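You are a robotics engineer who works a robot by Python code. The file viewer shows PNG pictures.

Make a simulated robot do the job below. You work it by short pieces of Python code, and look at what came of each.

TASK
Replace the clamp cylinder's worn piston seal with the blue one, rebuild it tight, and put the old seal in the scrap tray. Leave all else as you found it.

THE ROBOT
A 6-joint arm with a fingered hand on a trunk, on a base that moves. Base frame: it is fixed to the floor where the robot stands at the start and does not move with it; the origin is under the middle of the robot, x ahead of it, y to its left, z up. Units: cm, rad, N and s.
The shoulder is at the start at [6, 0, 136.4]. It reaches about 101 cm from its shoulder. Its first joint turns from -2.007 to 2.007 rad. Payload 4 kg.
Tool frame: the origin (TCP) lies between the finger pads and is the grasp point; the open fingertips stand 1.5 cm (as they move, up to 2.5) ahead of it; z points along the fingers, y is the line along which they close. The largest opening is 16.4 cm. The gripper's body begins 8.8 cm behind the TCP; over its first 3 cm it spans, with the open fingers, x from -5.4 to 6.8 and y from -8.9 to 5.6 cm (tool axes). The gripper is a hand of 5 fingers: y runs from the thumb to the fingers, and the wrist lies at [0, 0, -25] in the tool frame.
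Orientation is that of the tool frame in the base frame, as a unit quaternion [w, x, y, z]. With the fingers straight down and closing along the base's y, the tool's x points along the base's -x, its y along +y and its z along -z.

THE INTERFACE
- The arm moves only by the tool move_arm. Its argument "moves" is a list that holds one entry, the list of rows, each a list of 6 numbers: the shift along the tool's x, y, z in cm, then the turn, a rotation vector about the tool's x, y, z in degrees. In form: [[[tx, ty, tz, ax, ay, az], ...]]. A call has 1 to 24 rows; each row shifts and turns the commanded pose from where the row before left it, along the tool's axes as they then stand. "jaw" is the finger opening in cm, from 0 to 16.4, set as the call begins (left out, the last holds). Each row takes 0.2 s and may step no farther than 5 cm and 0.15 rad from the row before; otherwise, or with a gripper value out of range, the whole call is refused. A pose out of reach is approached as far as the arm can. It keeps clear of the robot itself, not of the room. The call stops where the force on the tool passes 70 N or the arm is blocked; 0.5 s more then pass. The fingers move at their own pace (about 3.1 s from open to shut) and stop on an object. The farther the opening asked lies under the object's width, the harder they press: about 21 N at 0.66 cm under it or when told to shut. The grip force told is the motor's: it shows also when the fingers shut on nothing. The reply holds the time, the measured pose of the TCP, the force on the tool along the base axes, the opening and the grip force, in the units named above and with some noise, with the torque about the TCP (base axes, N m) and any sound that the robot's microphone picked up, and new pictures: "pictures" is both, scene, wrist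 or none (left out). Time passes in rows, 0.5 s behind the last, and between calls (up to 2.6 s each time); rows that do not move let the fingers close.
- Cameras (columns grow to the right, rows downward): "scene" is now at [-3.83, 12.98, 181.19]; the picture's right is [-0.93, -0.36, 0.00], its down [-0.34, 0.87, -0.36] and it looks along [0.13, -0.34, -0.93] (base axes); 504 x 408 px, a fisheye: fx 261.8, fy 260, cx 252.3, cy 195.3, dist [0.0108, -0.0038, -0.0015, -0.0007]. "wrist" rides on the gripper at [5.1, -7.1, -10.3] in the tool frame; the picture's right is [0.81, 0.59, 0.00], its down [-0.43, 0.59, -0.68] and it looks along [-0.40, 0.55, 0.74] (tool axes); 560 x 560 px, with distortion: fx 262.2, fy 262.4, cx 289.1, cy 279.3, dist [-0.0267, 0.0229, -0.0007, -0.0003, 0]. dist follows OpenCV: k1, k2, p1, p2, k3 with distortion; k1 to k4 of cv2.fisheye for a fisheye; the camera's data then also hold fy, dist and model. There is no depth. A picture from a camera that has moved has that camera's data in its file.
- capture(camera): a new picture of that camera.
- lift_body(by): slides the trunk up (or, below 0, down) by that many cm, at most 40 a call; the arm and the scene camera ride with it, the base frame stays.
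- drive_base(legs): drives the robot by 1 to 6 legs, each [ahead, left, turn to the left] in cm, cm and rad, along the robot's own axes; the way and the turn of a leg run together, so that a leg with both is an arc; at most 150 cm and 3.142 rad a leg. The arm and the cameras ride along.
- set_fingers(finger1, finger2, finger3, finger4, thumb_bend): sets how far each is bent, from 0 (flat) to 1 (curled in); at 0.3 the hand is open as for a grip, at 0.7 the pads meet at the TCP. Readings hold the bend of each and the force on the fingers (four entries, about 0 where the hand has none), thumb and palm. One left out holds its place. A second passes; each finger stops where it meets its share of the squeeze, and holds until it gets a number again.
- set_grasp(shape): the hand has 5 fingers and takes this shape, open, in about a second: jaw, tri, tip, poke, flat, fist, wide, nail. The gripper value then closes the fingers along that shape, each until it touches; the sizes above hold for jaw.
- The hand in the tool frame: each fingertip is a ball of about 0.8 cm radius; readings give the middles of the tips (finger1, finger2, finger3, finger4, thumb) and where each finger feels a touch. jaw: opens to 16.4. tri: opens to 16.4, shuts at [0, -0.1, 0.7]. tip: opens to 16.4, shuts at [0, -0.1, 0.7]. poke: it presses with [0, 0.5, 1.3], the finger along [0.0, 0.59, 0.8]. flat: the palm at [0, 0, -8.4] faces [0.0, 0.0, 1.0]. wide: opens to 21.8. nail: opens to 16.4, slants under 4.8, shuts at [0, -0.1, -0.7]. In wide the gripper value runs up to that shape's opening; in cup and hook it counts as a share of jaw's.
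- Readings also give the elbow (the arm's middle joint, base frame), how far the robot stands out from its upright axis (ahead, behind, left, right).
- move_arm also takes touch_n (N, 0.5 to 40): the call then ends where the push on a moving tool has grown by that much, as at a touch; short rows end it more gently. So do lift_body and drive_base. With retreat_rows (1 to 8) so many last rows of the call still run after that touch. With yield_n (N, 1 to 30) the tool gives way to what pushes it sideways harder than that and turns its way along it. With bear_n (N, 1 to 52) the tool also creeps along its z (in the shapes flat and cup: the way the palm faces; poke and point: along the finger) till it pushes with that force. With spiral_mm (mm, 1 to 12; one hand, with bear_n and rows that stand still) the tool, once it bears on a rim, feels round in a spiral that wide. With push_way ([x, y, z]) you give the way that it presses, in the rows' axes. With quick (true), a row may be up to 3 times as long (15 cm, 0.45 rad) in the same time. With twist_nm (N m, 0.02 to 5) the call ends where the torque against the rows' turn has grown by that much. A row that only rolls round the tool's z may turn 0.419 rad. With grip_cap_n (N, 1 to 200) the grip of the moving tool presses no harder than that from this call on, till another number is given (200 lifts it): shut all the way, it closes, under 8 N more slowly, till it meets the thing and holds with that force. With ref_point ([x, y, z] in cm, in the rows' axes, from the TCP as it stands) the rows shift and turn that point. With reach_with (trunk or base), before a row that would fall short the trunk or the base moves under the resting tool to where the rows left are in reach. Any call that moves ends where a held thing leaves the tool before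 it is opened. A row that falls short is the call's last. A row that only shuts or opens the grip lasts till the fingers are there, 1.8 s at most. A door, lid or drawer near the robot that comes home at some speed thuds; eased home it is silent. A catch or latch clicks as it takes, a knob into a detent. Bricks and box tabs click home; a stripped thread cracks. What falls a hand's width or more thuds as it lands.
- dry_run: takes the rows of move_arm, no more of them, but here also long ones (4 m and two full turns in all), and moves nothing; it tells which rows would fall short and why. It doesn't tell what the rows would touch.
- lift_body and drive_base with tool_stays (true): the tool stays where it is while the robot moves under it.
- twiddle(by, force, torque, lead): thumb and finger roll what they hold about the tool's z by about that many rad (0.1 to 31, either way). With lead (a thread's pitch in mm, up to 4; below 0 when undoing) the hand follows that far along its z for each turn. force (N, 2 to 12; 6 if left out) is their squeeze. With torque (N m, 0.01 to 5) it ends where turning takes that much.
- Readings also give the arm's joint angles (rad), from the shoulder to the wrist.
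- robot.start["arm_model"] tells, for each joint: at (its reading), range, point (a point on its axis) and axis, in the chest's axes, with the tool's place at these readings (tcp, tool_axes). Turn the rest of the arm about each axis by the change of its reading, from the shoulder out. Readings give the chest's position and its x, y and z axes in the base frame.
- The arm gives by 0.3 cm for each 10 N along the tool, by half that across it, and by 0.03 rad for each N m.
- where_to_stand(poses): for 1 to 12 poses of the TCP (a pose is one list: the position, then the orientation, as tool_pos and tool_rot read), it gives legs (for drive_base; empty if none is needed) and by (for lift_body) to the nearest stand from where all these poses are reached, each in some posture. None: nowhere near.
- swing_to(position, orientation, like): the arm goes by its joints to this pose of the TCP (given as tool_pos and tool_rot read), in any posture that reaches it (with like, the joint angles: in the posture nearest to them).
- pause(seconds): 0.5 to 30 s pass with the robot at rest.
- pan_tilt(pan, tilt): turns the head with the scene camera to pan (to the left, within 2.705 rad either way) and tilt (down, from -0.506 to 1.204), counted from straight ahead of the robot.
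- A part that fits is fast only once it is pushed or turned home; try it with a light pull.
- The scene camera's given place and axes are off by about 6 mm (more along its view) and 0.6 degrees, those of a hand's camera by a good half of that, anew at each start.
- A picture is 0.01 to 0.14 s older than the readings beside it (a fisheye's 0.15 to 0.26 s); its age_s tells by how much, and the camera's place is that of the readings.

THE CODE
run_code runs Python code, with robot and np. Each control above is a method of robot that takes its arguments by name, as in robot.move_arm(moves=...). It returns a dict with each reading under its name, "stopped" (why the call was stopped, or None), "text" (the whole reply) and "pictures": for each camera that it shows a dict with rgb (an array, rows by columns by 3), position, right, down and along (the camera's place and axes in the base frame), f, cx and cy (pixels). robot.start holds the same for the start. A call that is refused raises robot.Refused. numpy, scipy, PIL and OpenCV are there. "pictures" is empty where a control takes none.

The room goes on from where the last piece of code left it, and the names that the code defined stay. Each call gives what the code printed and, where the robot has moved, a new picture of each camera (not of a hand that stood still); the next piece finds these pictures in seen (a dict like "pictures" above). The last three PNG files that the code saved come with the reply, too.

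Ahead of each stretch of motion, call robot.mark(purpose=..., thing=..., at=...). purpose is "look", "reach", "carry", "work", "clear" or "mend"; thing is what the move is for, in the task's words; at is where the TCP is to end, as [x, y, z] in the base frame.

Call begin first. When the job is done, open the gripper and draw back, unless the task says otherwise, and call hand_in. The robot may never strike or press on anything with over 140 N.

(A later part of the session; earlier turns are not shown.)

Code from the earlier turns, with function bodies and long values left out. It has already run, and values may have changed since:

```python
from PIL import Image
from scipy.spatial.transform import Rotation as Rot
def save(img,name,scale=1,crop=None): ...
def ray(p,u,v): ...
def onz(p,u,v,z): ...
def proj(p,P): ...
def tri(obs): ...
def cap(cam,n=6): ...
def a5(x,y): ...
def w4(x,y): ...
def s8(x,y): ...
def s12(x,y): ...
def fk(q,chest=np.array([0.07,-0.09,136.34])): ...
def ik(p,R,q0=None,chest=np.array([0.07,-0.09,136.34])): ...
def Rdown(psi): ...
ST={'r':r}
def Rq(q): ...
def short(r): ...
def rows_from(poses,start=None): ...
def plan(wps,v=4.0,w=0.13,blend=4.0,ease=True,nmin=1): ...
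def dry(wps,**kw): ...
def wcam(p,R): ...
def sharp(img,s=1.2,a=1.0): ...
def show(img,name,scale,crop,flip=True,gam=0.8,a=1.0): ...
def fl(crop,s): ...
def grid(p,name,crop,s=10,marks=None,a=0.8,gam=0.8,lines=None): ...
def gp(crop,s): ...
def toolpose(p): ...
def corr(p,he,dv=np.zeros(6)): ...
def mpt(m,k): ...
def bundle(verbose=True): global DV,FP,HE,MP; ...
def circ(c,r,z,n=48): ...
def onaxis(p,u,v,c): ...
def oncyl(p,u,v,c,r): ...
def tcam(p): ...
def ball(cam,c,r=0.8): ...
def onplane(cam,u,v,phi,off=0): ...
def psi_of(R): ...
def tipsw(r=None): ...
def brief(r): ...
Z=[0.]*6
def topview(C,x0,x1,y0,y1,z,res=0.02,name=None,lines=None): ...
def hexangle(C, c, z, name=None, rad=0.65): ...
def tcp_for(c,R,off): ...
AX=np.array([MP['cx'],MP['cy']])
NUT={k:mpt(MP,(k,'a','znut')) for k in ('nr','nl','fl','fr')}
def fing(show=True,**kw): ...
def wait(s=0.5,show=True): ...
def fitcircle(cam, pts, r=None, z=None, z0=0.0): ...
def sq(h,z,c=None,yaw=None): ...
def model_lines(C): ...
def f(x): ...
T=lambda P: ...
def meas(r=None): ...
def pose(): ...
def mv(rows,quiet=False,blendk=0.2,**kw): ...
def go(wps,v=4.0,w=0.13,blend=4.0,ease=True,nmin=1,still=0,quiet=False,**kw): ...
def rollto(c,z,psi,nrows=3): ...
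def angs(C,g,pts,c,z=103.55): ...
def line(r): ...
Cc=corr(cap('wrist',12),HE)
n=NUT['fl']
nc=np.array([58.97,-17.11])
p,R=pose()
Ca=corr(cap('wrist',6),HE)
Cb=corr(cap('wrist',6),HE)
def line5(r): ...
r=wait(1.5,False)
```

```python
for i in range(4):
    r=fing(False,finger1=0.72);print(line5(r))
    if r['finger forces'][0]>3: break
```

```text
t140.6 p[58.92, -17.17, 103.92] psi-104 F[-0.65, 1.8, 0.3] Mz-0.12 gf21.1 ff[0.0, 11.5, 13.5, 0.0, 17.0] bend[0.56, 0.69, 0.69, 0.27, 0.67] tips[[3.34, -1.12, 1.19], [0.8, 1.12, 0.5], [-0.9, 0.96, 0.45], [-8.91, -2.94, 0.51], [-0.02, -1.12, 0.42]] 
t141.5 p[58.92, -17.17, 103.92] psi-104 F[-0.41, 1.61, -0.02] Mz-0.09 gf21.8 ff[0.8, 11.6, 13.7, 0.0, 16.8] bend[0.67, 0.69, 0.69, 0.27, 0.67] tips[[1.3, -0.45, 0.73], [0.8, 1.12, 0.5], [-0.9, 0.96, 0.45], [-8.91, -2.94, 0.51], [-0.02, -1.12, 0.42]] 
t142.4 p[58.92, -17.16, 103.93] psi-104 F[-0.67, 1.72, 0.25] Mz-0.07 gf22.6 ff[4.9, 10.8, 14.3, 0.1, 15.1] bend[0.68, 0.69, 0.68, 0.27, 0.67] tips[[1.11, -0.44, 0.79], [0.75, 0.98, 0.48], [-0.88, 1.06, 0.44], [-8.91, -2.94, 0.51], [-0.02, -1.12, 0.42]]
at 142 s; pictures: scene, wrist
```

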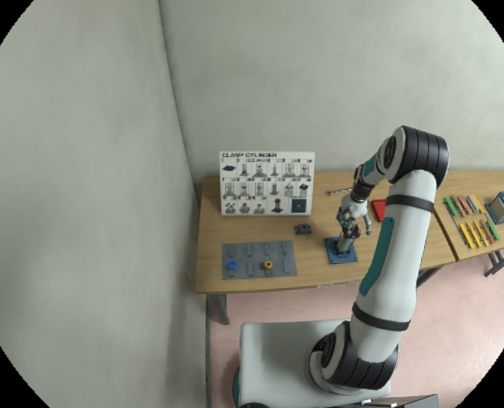

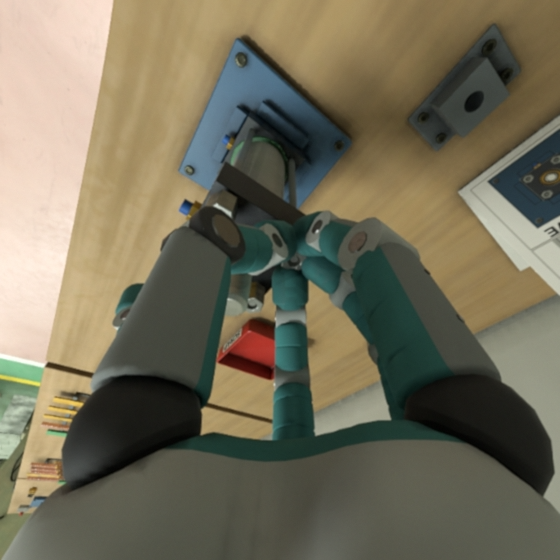

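```python
r=fing(False,finger1=0.78);print(line5(r))
for ps in (-96,-88,-80):
    r=mv([[0,0,0,0,0,-8],Z,Z],quiet=True);print(line5(r))
    if r['stopped']: break
```

```text
t143.3 p[58.92, -17.16, 103.93] psi-104 F[-0.48, 2.09, -0.24] Mz-0.05 gf23.7 ff[6.3, 10.5, 14.3, 0.0, 14.6] bend[0.68, 0.69, 0.68, 0.27, 0.67] tips[[1.11, -0.44, 0.79], [0.75, 0.98, 0.48], [-0.88, 1.06, 0.44], [-8.91, -2.94, 0.51], [-0.02, -1.12, 0.42]] 
t144.5 p[58.93, -17.21, 103.94] psi-96 F[-0.11, 1.94, -0.01] Mz-0.04 gf0.2 ff[0.1, 0.0, 0.0, 0.0, 0.0] bend[0.71, 0.71, 0.71, 0.27, 0.67] tips[[0.54, -0.25, 0.53], [0.57, 0.6, 0.26], [0.07, 1.11, 0.22], [-8.91, -2.94, 0.51], [-0.01, -0.74, 0.1]] stopped in row 3: the held thing left the tool; the commanded pose is now the measured one
at 144 s; pictures: scene, wrist
```

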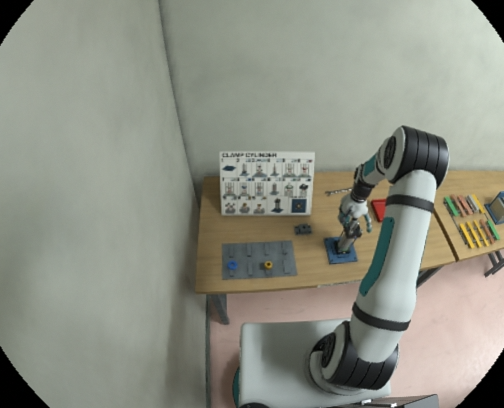

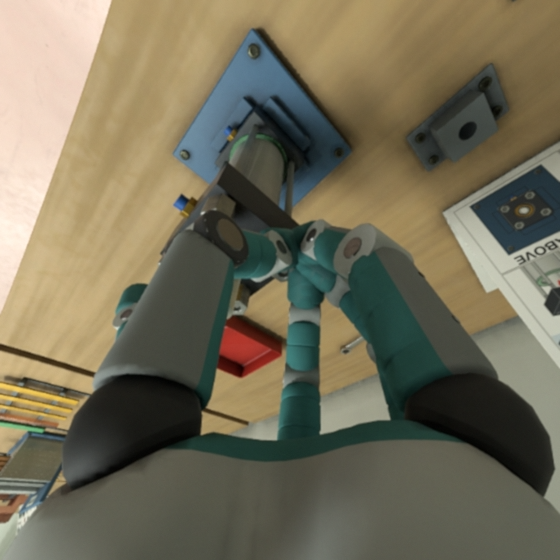

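```python
p,R=pose();d=np.array([np.cos(np.radians(66)),np.sin(np.radians(66)),0])
robot.mark(purpose="mend",thing="clamp cylinder",at=list(map(float,p+2.2*d+[0,0,2])))
r=go([(p+2.2*d,R)],v=0.2,quiet=True);print(line5(r))
r=go([(p+2.3*d+[0,0,2.2],R)],v=1.0,quiet=True);print(line5(r))
Wa=cap('wrist',8);Ca=corr(Wa,HE)
grid(Ca,'a.png',(150,10,390,300),4,lines=model_lines(Ca))
Image.fromarray(np.hstack([hexangle(C,n,103.55) for C in (Ca,)])).save('b.png')
```

```text
t147.6 p[59.74, -15.22, 103.98] psi-96 F[0.5, 0.2, 0.1] Mz-0.03 gf0.0 ff[0.0, 0.0, 0.0, 0.0, 0.0] bend[0.71, 0.71, 0.71, 0.27, 0.67] tips[[0.54, -0.25, 0.53], [0.57, 0.6, 0.26], [0.07, 1.11, 0.22], [-8.91, -2.94, 0.51], [-0.01, -0.74, 0.1]] 
t148.8 p[59.89, -15.17, 106.12] psi-96 F[0.2, 0.0, 0.8] Mz-0.02 gf0.2 ff[0.1, 0.1, 0.0, 0.0, 0.1] bend[0.71, 0.71, 0.71, 0.27, 0.67] tips[[0.54, -0.25, 0.53], [0.57, 0.6, 0.26], [0.07, 1.11, 0.22], [-8.91, -2.94, 0.51], [-0.01, -0.74, 0.1]]
at 149 s; pictures: scene, wrist, a.png, b.png
```

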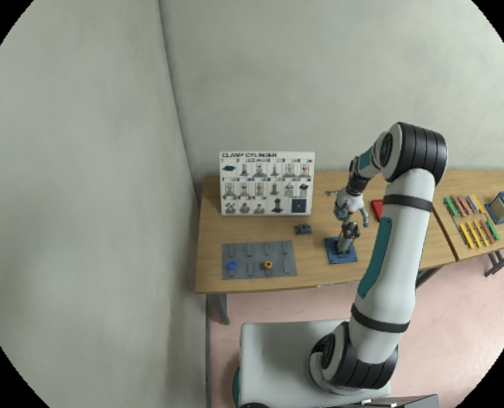

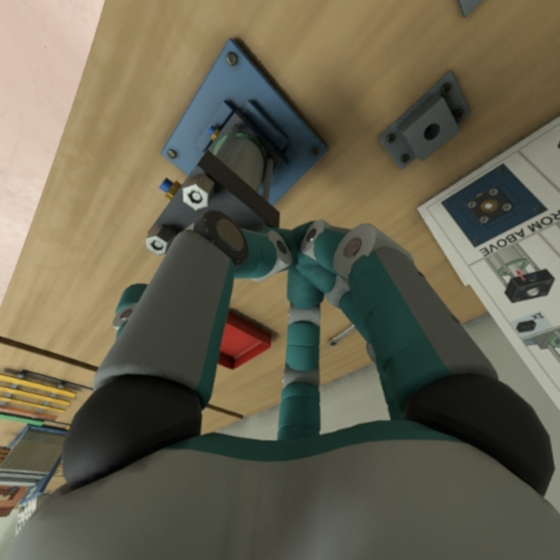

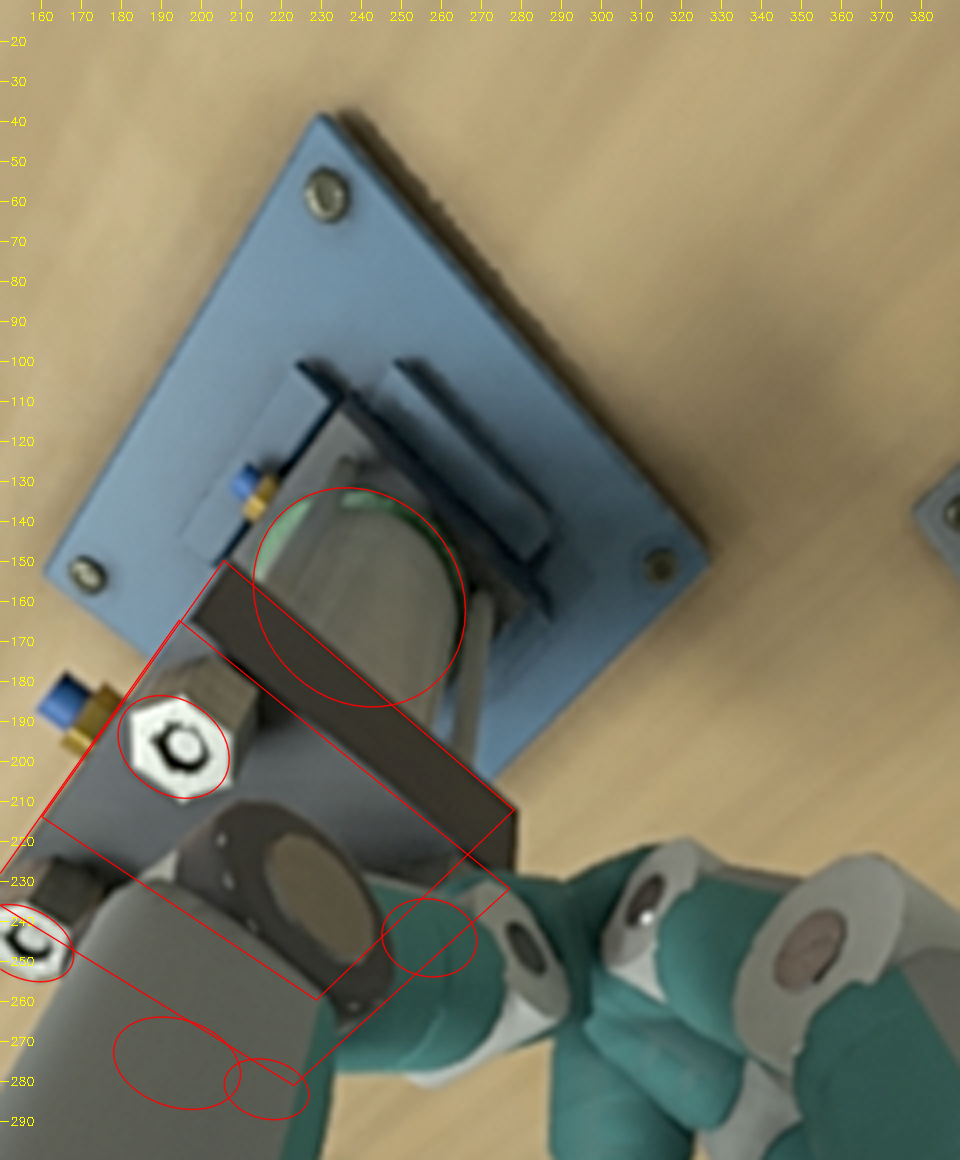

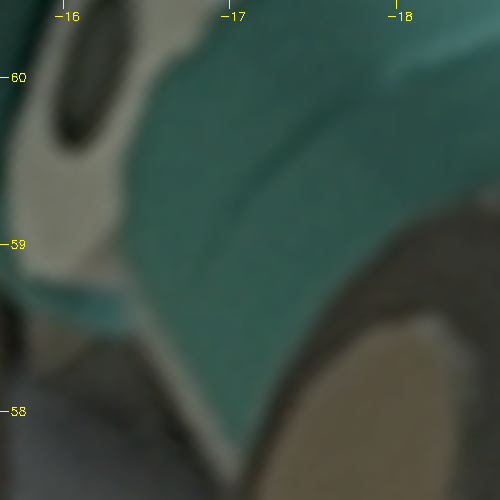

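```python
def setf(tol=0.015,maxn=8,show=True,**kw):
    idx=dict(finger1=0,finger2=1,finger3=2,finger4=3,thumb_bend=4)
    for i in range(maxn):
        r=robot.set_fingers(**kw);ST['r']=r
        if all(abs(r['bend'][idx[k]]-v)<=(tol if v>0.2 else 0.2) for k,v in kw.items()): break
    if show: print(i+1,line5(r))
    return r
n=NUT['fr'];nc=np.array([59.27,-21.40]);p,R=pose()
R0=Rdown(-61);OFFN=np.array([-0.25,-0.74,0]);t=tcp_for([*nc,103.8],R0,OFFN)
robot.mark(purpose="reach",thing="far-right tie rod nut",at=list(map(float,t)))
r=go([([p[0],p[1],109.3],Rdown(-90)),([t[0],t[1],109.5],R0)],v=2,w=0.14,blend=1.5,jaw=2.4,quiet=True)
r=setf(finger1=0.0,finger2=0.0,finger3=0.672,finger4=0.0,thumb_bend=0.61)
```

```text
2 t154.0 p[59.87, -20.79, 109.54] psi-61 F[-0.17, 0.11, 0.07] Mz0.0 gf0.1 ff[0.1, 0.1, 0.1, 0.0, 0.0] bend[0.08, 0.19, 0.67, 0.05, 0.61] tips[[11.02, -3.61, -0.96], [6.16, 8.45, -0.01], [-0.93, 1.11, 0.6], [-11.12, -3.56, -1.0], [-0.01, -2.58, 0.68]]
at 154 s; pictures: scene, wrist
```

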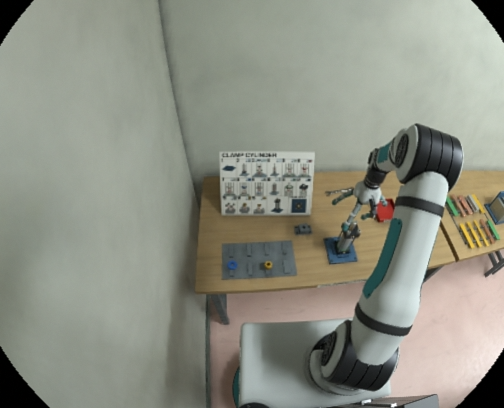

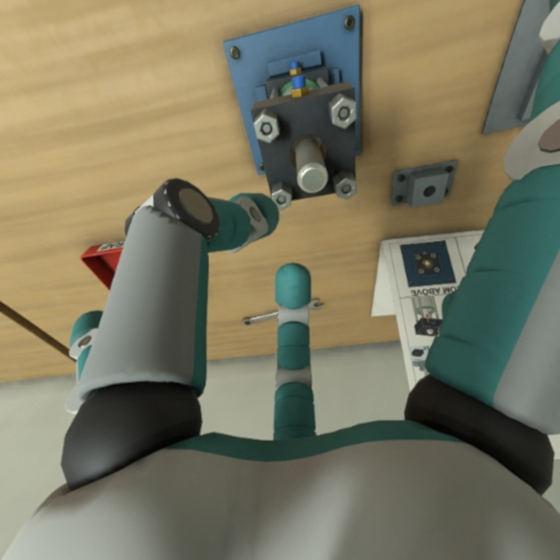

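```python
Ca=corr(cap('wrist',12),HE)
Image.fromarray(np.hstack([hexangle(Ca,NUT[k],103.55) for k in ('nl','nr','fl','fr')])).save('a.png')
r=go([([t[0],t[1],106],R0),([t[0],t[1],103.85],R0)],v=1.2,blend=0.5,quiet=True);print(line5(r))
Cb=corr(cap('wrist',8),HE)
robot.mark(purpose="work",thing="far-right tie rod nut",at=list(map(float,t)))
r=fing(False,finger3=0.75,thumb_bend=0.69);print(line5(r))
r=wait(0.5,False);print(line5(r),r.get('touch'))
Cc=corr(cap('wrist',8),HE)
Image.fromarray(np.hstack([hexangle(C,n,103.55) for C in (Cb,Cc)])).save('b.png')
```

```text
t155.6 p[59.76, -20.56, 103.78] psi-61 F[0.1, -0.1, 0.7] Mz-0.02 gf0.0 ff[0.0, 0.0, 0.1, 0.0, 0.0] bend[0.08, 0.03, 0.67, 0.05, 0.61] tips[[11.02, -3.61, -0.96], [6.92, 9.53, -0.97], [-0.93, 1.11, 0.6], [-11.12, -3.56, -1.0], [-0.01, -2.58, 0.68]] 
t156.9 p[59.6, -20.72, 103.86] psi-61 F[-0.64, -0.78, 2.41] Mz-0.01 gf12.2 ff[0.0, 0.1, 11.5, 0.0, 13.1] bend[0.08, 0.03, 0.73, 0.06, 0.7] tips[[11.02, -3.61, -0.96], [6.92, 9.53, -0.97], [-0.03, 0.47, 0.26], [-11.12, -3.56, -1.0], [-0.03, -1.2, 0.84]] 
t157.4 p[59.83, -20.68, 103.78] psi-61 F[-2.0, -0.96, 2.64] Mz0.05 gf12.0 ff[0.1, 0.0, 11.4, 0.0, 12.5] bend[0.08, 0.03, 0.73, 0.06, 0.68] tips[[11.02, -3.61, -0.96], [6.92, 9.53, -0.97], [-0.03, 0.47, 0.26], [-11.12, -3.56, -1.0], [-0.05, -1.36, 0.72]]  [None, None, [-0.21, 0.24, 0.94], None, [0.02, -1.12, 0.77]]
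at 157 s; pictures: scene, wrist, a.png, b.png
```

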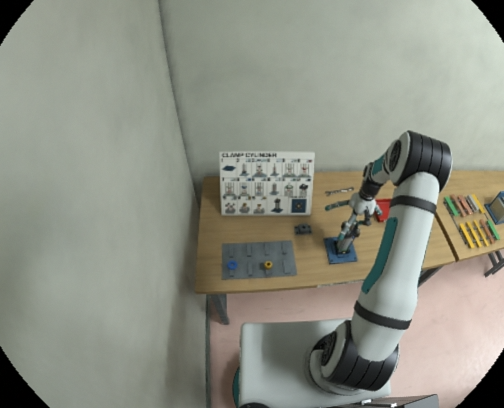

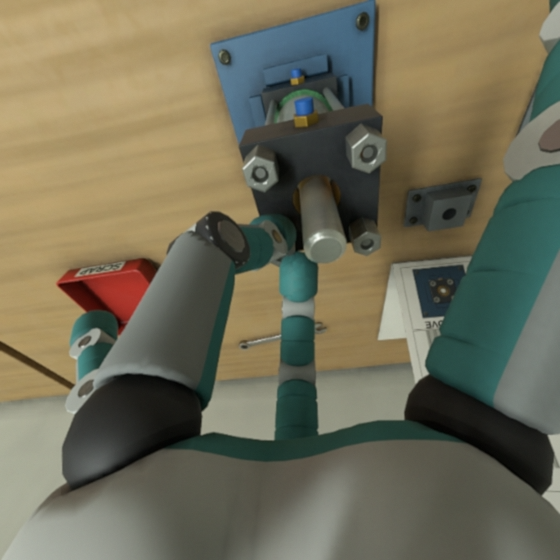

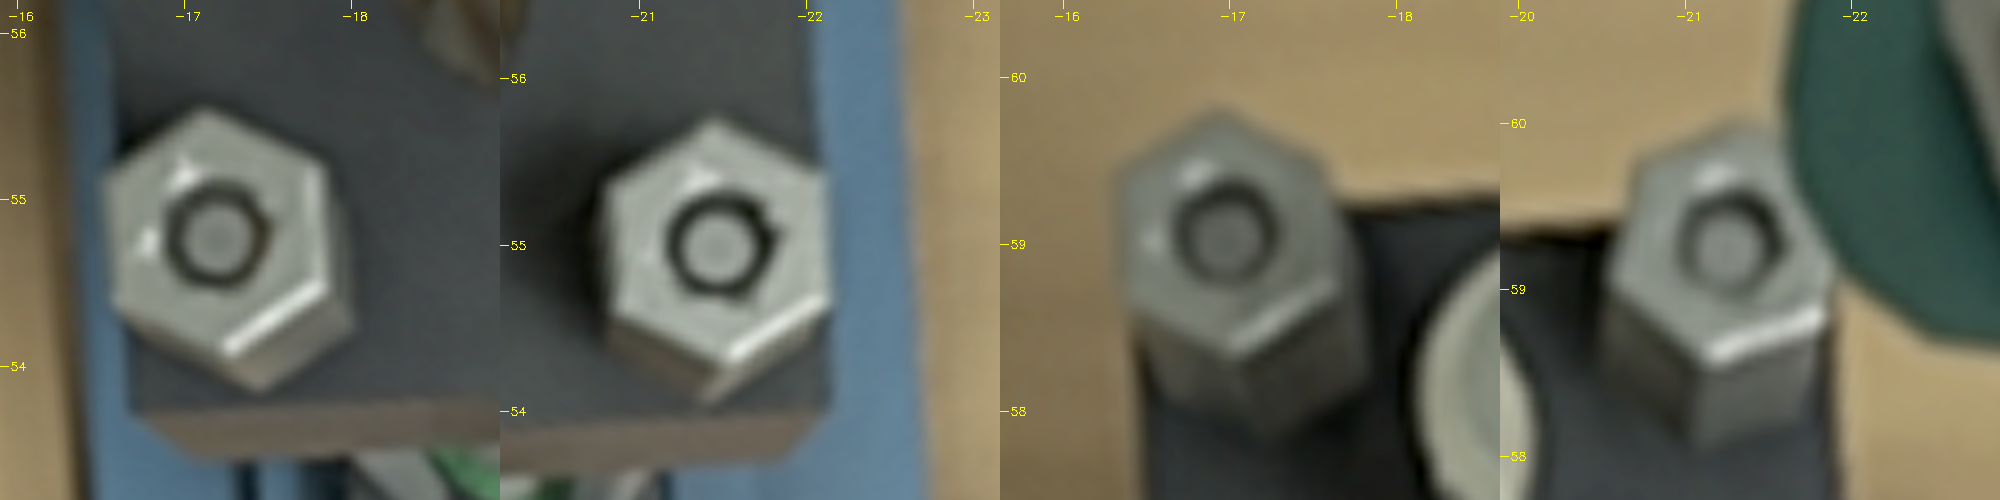

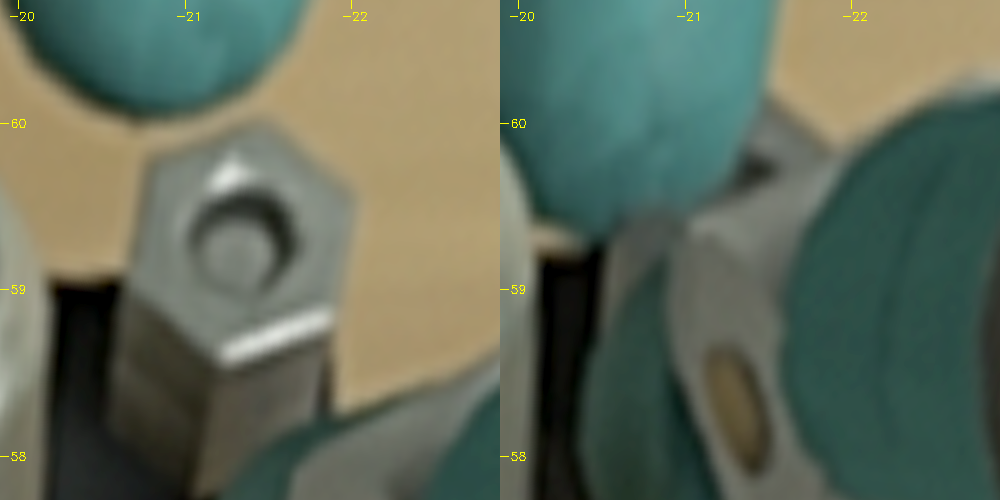

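```python
Image.fromarray(np.hstack([grid(C,None,(235,130,385,310),6,marks=proj(C,list(NUT.values())+[[*AX,106.4]])) for C in (Cb,Cc)])).save('a.png')
print(ST['r']['text'])
```

```text
time_s: 157.4
tool_pos: [59.83, -20.68, 103.78]
tool_rot: [0.0, 0.508, 0.861, 0.001]
force: [-0.8, -0.9, 1.8]
mean force: [-2.0, -0.96, 2.64]
moment: [-0.01, -0.07, 0.05]
grip_width: 9.88
grasp_force: 12.0
shape: fingers
bend: [0.08, 0.03, 0.73, 0.06, 0.68]
finger forces: [0.1, 0.0, 11.4, 0.0, 12.5, 0.0]
fingertips: [[11.02, -3.61, -0.96], [6.92, 9.53, -0.97], [-0.03, 0.47, 0.26], [-11.12, -3.56, -1.0], [-0.05, -1.36, 0.72]]
touch: [-, -, [-0.21, 0.24, 0.94], -, [0.02, -1.12, 0.77]]
joint angles: [0.37, 0.824, 0.0, 1.623, 0.005, 0.693, -0.88]
elbow: [33.07, -10.19, 157.74]
trunk travel left (down, up): [-89.2, 9.8]
robot x, y, heading: [0.49, -0.26, -0.003]
stands out: [65.9, 30.8, 30.8, 33.4]
chest position: [0.27, 0.0, 136.36]
chest axes: [[1.0, 0.0, -0.0014], [0.0, 1.0, 0.0001], [0.0014, -0.0001, 1.0]]
head pan, tilt: [-0.002, 0.848]
at 157 s; pictures: a.png
```

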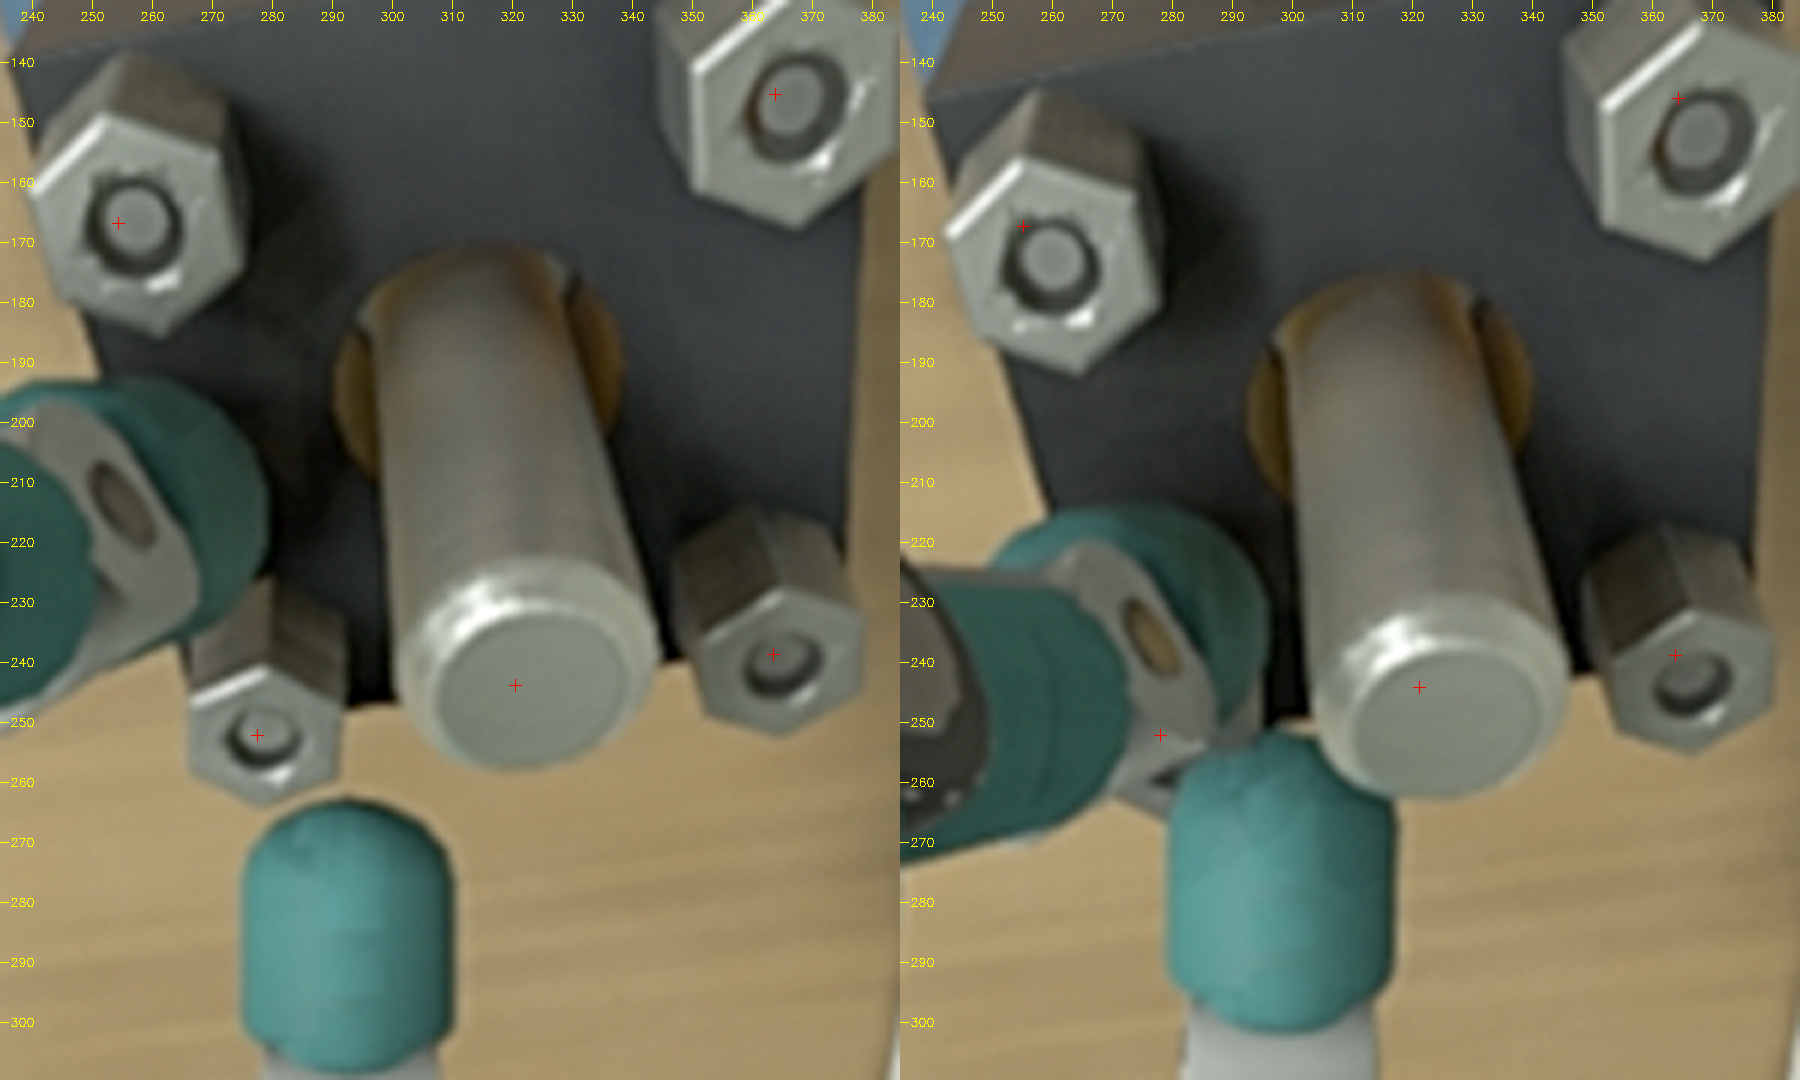

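```python
def turn_about(c,dpsi,nrows=1,dz=0.0):
    p,R=pose();c=np.array([c[0],c[1],p[2]]);out=[]
    for s in np.arange(1,nrows+1)/nrows:
        Q=Rot.from_euler('z',dpsi*s,degrees=True).as_matrix();out.append((c+Q@(p-c)+[0,0,dz*s],Q@R))
    return rows_from(out)
def Mnut(r,c):
    p=np.array(r['tool_pos']);F=np.array(r.get('mean force',r['force']));d=(p[:2]-np.array(c[:2]))/100
    return round(float(r['moment'][2]+d[0]*F[1]-d[1]*F[0]),3)
def line2(r,c,ids=(2,4)):
    t=np.array(r['fingertips']);T=r.get('touch') or [None]*5
    return f"t{r['time_s']} p{r['tool_pos']} psi{psi_of(Rq(r['tool_rot'])):.0f} F{r.get('mean force',r['force'])} Mnut {Mnut(r,c)} ff{[r['finger forces'][i] for i in ids]} tips{t[list(ids)].tolist()} touch{[T[i] for i in ids]} {r['stopped'] or ''}"
nc=np.array([59.4,-21.25]);ims=[]
for i in range(4):
    r=mv(turn_about(nc,8)+[Z,Z],quiet=True);print(line2(r,nc))
    ims.append(grid(corr(cap('wrist',4),HE),None,(250,200,330,290),6))
    if r['stopped'] or min(r['finger forces'][2],r['finger forces'][4])<3: break
Image.fromarray(np.hstack(ims)).save('a.png')
```

```text
t158.0 p[59.75, -20.73, 103.91] psi-53 F[-1.87, -0.21, 2.86] Mnut 0.019 ff[12.7, 13.2] tips[[-0.06, 0.44, 0.29], [-0.05, -1.36, 0.72]] touch[[-0.48, 0.12, 0.99], [0.01, -1.17, 0.68]] 
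t158.7 p[59.66, -20.51, 103.87] psi-45 F[-2.09, 0.56, 2.68] Mnut 0.007 ff[12.9, 12.8] tips[[-0.27, 0.4, 0.32], [-0.05, -1.36, 0.72]] touch[[-0.44, 0.14, 0.9], [-0.08, -1.14, 0.73]] 
t159.4 p[59.52, -20.48, 103.86] psi-37 F[-2.02, 0.78, 2.48] Mnut 0.026 ff[12.6, 12.5] tips[[-0.44, 0.39, 0.38], [-0.01, -1.2, 0.75]] touch[[-0.7, 0.09, 1.01], [-0.05, -1.1, 0.78]] 
t160.1 p[59.35, -20.43, 103.85] psi-29 F[-1.95, 1.87, 1.03] Mnut -0.055 ff[12.8, 12.5] tips[[-0.57, 0.42, 0.4], [-0.01, -1.2, 0.75]] touch[[-0.79, 0.11, 0.98], [-0.23, -1.16, 1.22]]
at 160 s; pictures: scene, wrist, a.png
```

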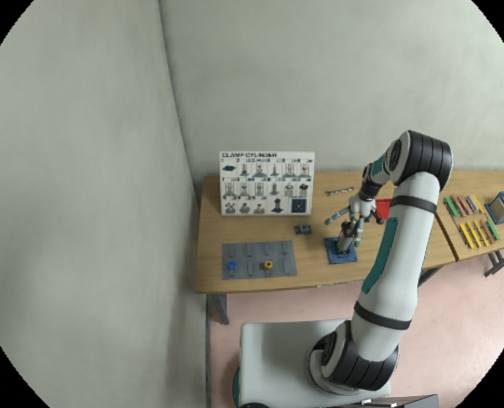

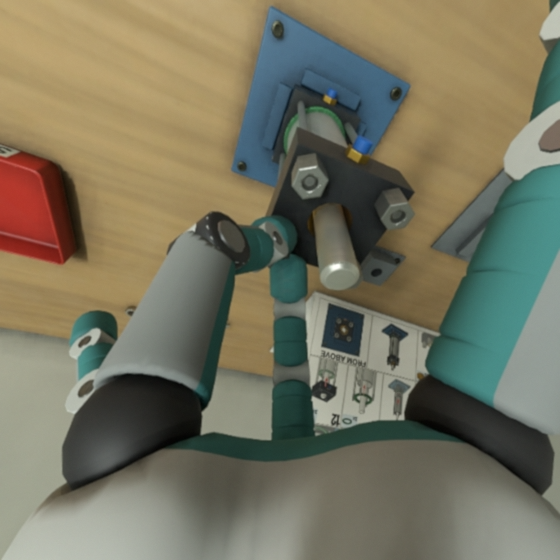

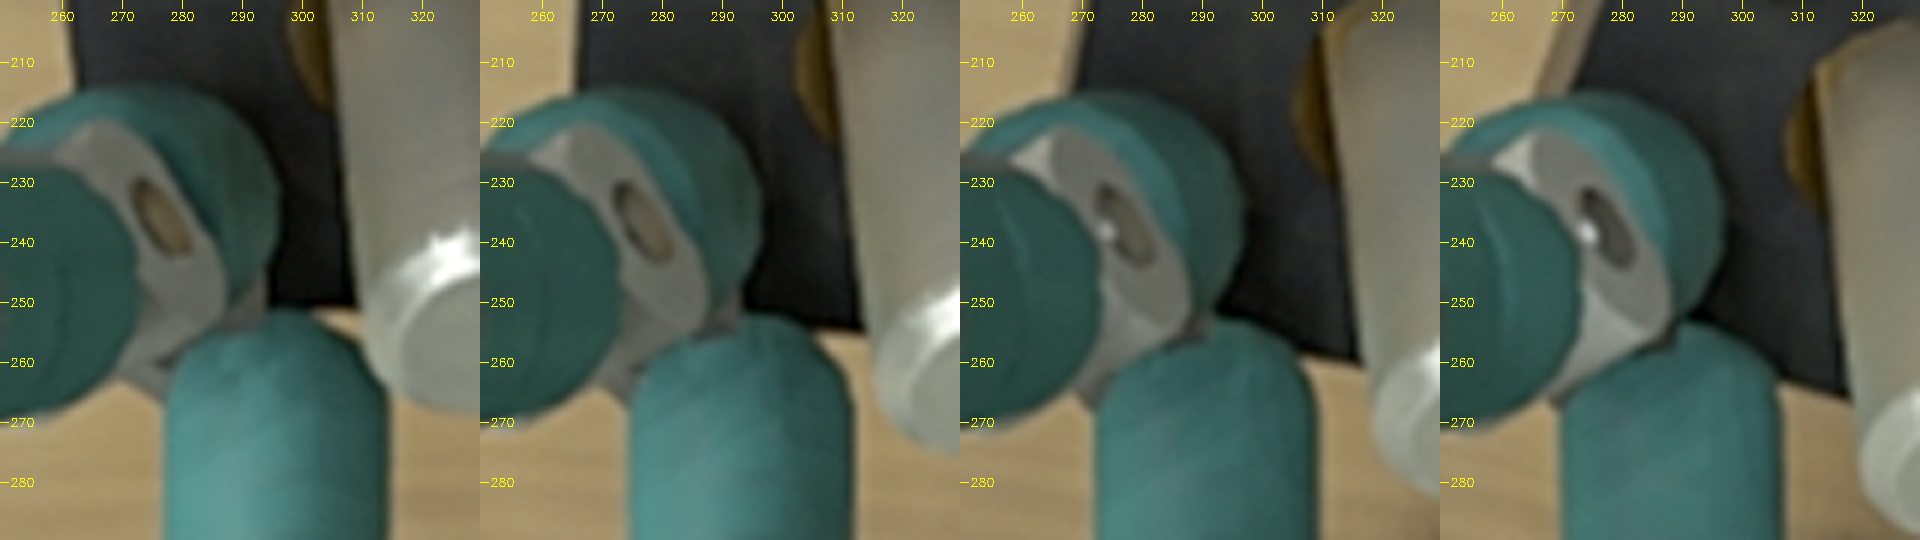

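```python
ims=[]
def shifted(rows,dw):
    # add a world shift to the first row
    p,R=pose();rows=[list(x) for x in rows];d=R.T@np.array([dw[0],dw[1],0.])
    for j in range(3): rows[0][j]+=d[j]
    return rows
nc=np.array([59.33,-21.3])
for i in range(5):
    F=np.array(ST['r'].get('mean force',ST['r']['force']))[:2];dw=0.04*F
    r=mv(shifted(turn_about(nc,10),dw)+[Z,Z],quiet=True);print(line2(r,nc))
    ims.append(grid(corr(cap('wrist',4),HE),None,(250,160,370,300),3,marks=proj(corr(cap('wrist',2),HE),list(NUT.values()))))
    if r['stopped'] or min(r['finger forces'][2],r['finger forces'][4])<5: break
Image.fromarray(np.hstack(ims)).save('a.png')
```

```text
Traceback (most recent call last):
  File "code61", line 11, in <module>
    r=mv(shifted(turn_about(nc,10),dw)+[Z,Z],quiet=True);print(line2(r,nc))
  File "code41", line 7, in mv
    r=robot.move_arm(moves=[[list(map(float,x)) for x in rows]],**kw);ST['r']=r
Refused: row 1 steps farther than a row can; nothing moved
at 160 s; pictures: scene, wrist
```

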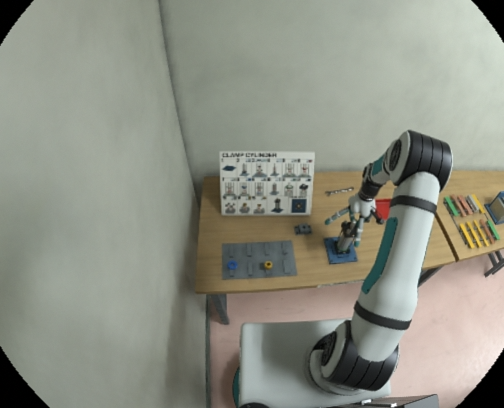

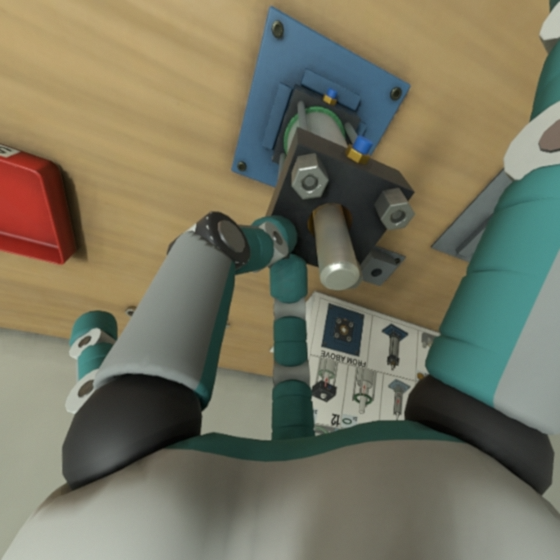

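```python
ims=[]
for i in range(5):
    F=np.array(ST['r'].get('mean force',ST['r']['force']))[:2];dw=0.04*F
    r=mv(shifted(turn_about(nc,8),dw)+[Z,Z],quiet=True);print(line2(r,nc))
    C=corr(cap('wrist',4),HE);ims.append(grid(C,None,(250,160,380,310),3,marks=proj(C,list(NUT.values()))))
    if r['stopped'] or min(r['finger forces'][2],r['finger forces'][4])<5: break
Image.fromarray(np.hstack(ims)).save('a.png')
```

```text
t160.8 p[59.39, -20.51, 103.79] psi-21 F[-2.22, 1.53, 0.7] Mnut -0.072 ff[12.0, 12.3] tips[[-0.75, 0.27, 0.49], [-0.01, -1.2, 0.75]] touch[[-0.86, -0.07, 0.99], [-0.34, -1.28, 1.39]] 
t161.5 p[59.21, -20.42, 103.88] psi-13 F[-2.21, -0.04, 1.95] Mnut -0.011 ff[11.9, 12.8] tips[[-0.92, 0.36, 0.44], [-0.01, -1.2, 0.75]] touch[[-1.14, 0.05, 1.01], [-0.49, -1.32, 1.51]] 
t162.3 p[58.82, -20.57, 103.72] psi-5 F[-2.9, -0.03, 0.11] Mnut -0.029 ff[11.0, 12.4] tips[[-1.12, 0.2, 0.42], [-0.05, -1.05, 0.59]] touch[[-1.13, -0.12, 0.98], [-0.39, -1.19, 1.53]] 
t163.4 p[58.78, -20.36, 103.91] psi3 F[-1.59, 1.64, -0.14] Mnut -0.044 ff[0.0, 0.0] tips[[-0.4, -0.25, 0.02], [0.04, -1.12, 0.73]] touch[None, None] stopped in row 3: the held thing left the tool; the commanded pose is now the measured one
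at 163 s; pictures: scene, wrist, a.png
```

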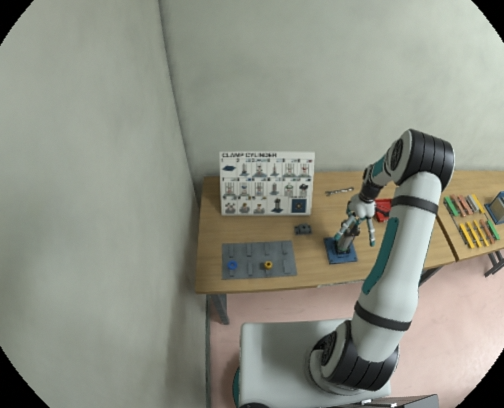

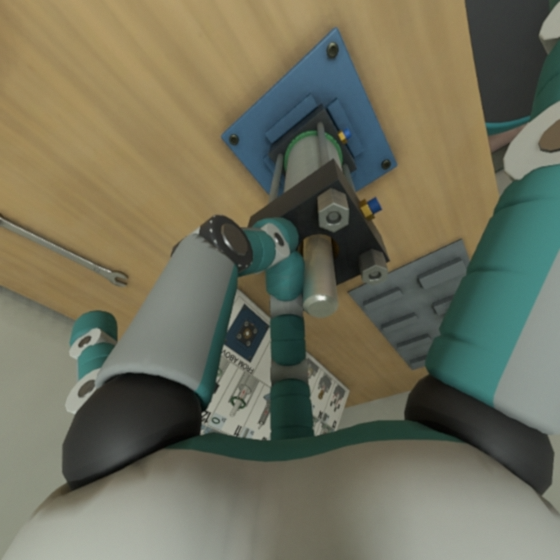

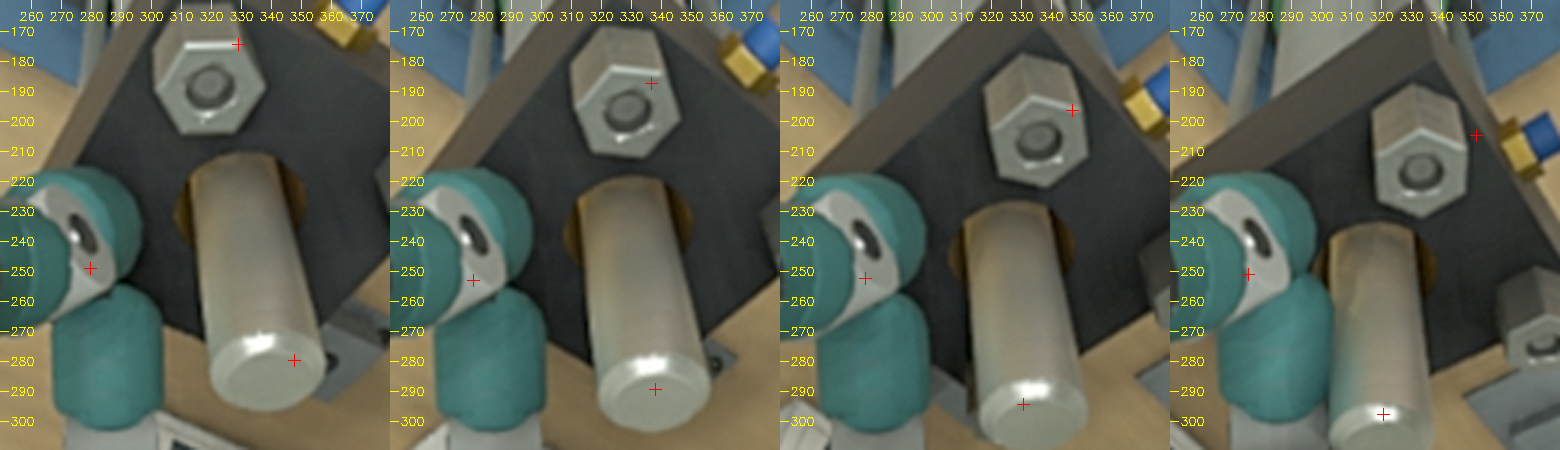

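```python
p,R=pose();d=np.array([-0.75,0.66,0])
robot.mark(purpose="mend",thing="clamp cylinder",at=list(map(float,p+1.0*d+[0,0,3])))
r=go([(p+0.9*d+[0,0,0.5],R),(p+0.9*d+[0,0,1.5],R)],v=0.15,quiet=True,blend=0.3);print(line5(r))
r=go([([59.9,-20.8,108.5],Rdown(-45))],v=1.2,w=0.14,quiet=True,jaw=2.4);print(line5(r))
Ca=corr(cap('wrist',12),HE)
grid(Ca,'a.png',(220,10,400,260),5,lines=model_lines(Ca))
Image.fromarray(np.hstack([hexangle(Ca,NUT[k],103.55) for k in ('nl','nr','fl','fr')])).save('b.png')
```

```text
t166.8 p[58.01, -19.77, 105.37] psi3 F[-0.8, 0.6, -0.4] Mz-0.03 gf0.1 ff[0.0, 0.0, 0.0, 0.0, 0.0] bend[0.08, 0.03, 0.77, 0.06, 0.7] tips[[11.02, -3.61, -0.96], [6.92, 9.53, -0.97], [-0.13, -0.57, -0.34], [-11.12, -3.56, -1.0], [0.11, -1.26, 0.71]] 
t168.6 p[59.87, -20.94, 108.35] psi-45 F[-0.1, -1.2, -0.7] Mz0.03 gf0.0 ff[0.0, 0.0, 0.1, 0.1, 0.0] bend[0.0, 0.55, 0.64, 0.0, 0.64] tips[[11.21, -3.6, -0.96], [2.2, 3.19, 0.62], [-1.22, 1.62, 0.74], [-11.26, -3.54, -1.08], [-0.02, -1.99, 0.63]]
at 169 s; pictures: scene, wrist, a.png, b.png
```

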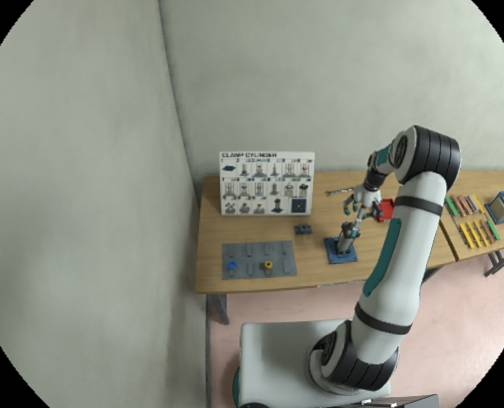

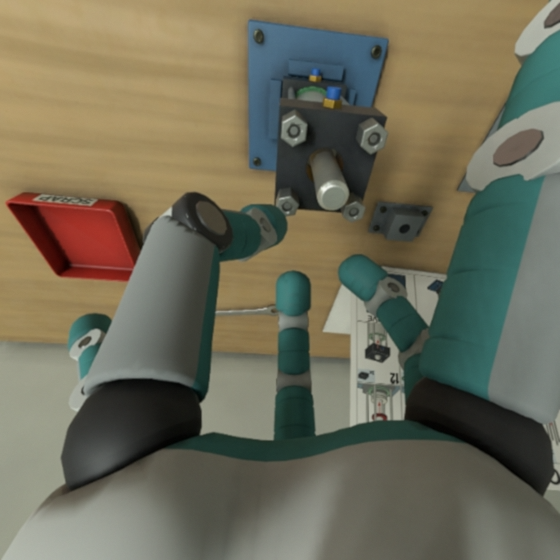

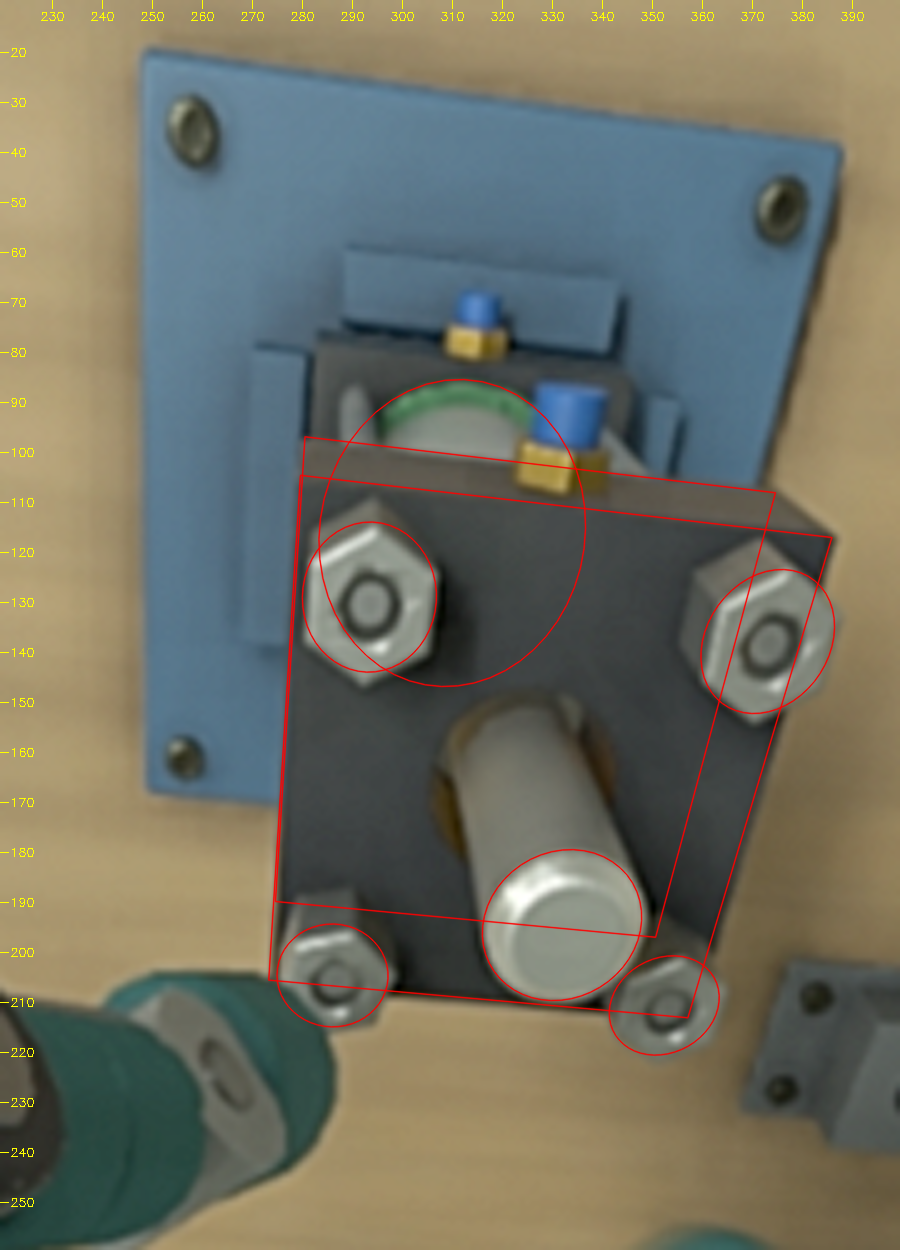

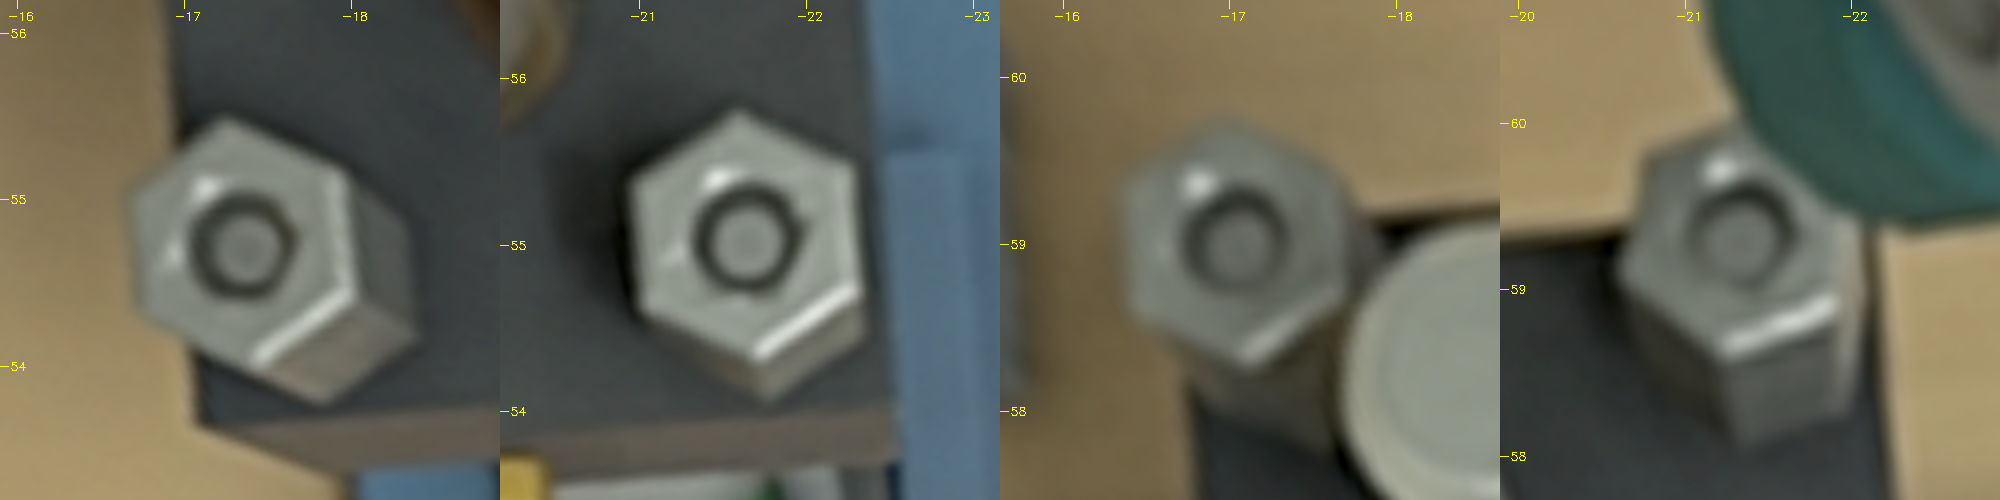

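```python
nc=np.array([59.3,-21.35])
robot.mark(purpose="work",thing="far-right tie rod nut",at=[59.3,-21.35,104.5])
r=go([([nc[0],nc[1],107.0],Rdown(-85)),([nc[0],nc[1],105.3],Rdown(-92))],v=0.8,w=0.14,blend=0.5,jaw=0.55,quiet=True);print(line2(r,nc,(1,2,4)))
r=mv([[0,0,0.12,0,0,0]]*10,touch_n=4,quiet=True);print(line2(r,nc,(1,2,4)))
r=mv([Z]*6,bear_n=20,quiet=True);print(line2(r,nc,(1,2,4)))
Ca=corr(cap('wrist',6),HE);grid(Ca,'a.png',(235,150,385,310),6,marks=proj(Ca,list(NUT.values())+[[*AX,106.4]]))
```

```text
t171.1 p[59.29, -21.47, 105.27] psi-92 F[0.2, 0.4, 0.2] Mnut 0.03 ff[0.0, 0.0, 0.1] tips[[0.77, 0.8, 0.76], [-0.75, 0.86, 0.74], [-0.02, -1.0, 0.69]] touch[None, None, None] 
t173.0 p[59.41, -21.38, 104.77] psi-92 F[0.0, -0.2, 0.6] Mnut -0.02 ff[0.0, 0.1, 0.1] tips[[0.7, 0.92, 0.6], [-0.75, 0.86, 0.74], [-0.06, -1.16, 0.52]] touch[None, None, None] stopped in row 7: the force on the tool changed by as much as was asked; the commanded pose now lies on the row's line, as far along as the tool got
t174.5 p[59.48, -21.48, 104.58] psi-92 F[0.26, 0.51, 15.9] Mnut 0.021 ff[8.4, 4.6, 14.4] tips[[0.64, 0.82, 0.45], [-0.61, 0.75, 0.62], [-0.01, -0.79, 0.36]] touch[[0.51, 0.51, 1.02], [-0.25, 0.5, 0.82], [0.08, -0.78, 1.13]]
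at 175 s; pictures: scene, wrist, a.png
```

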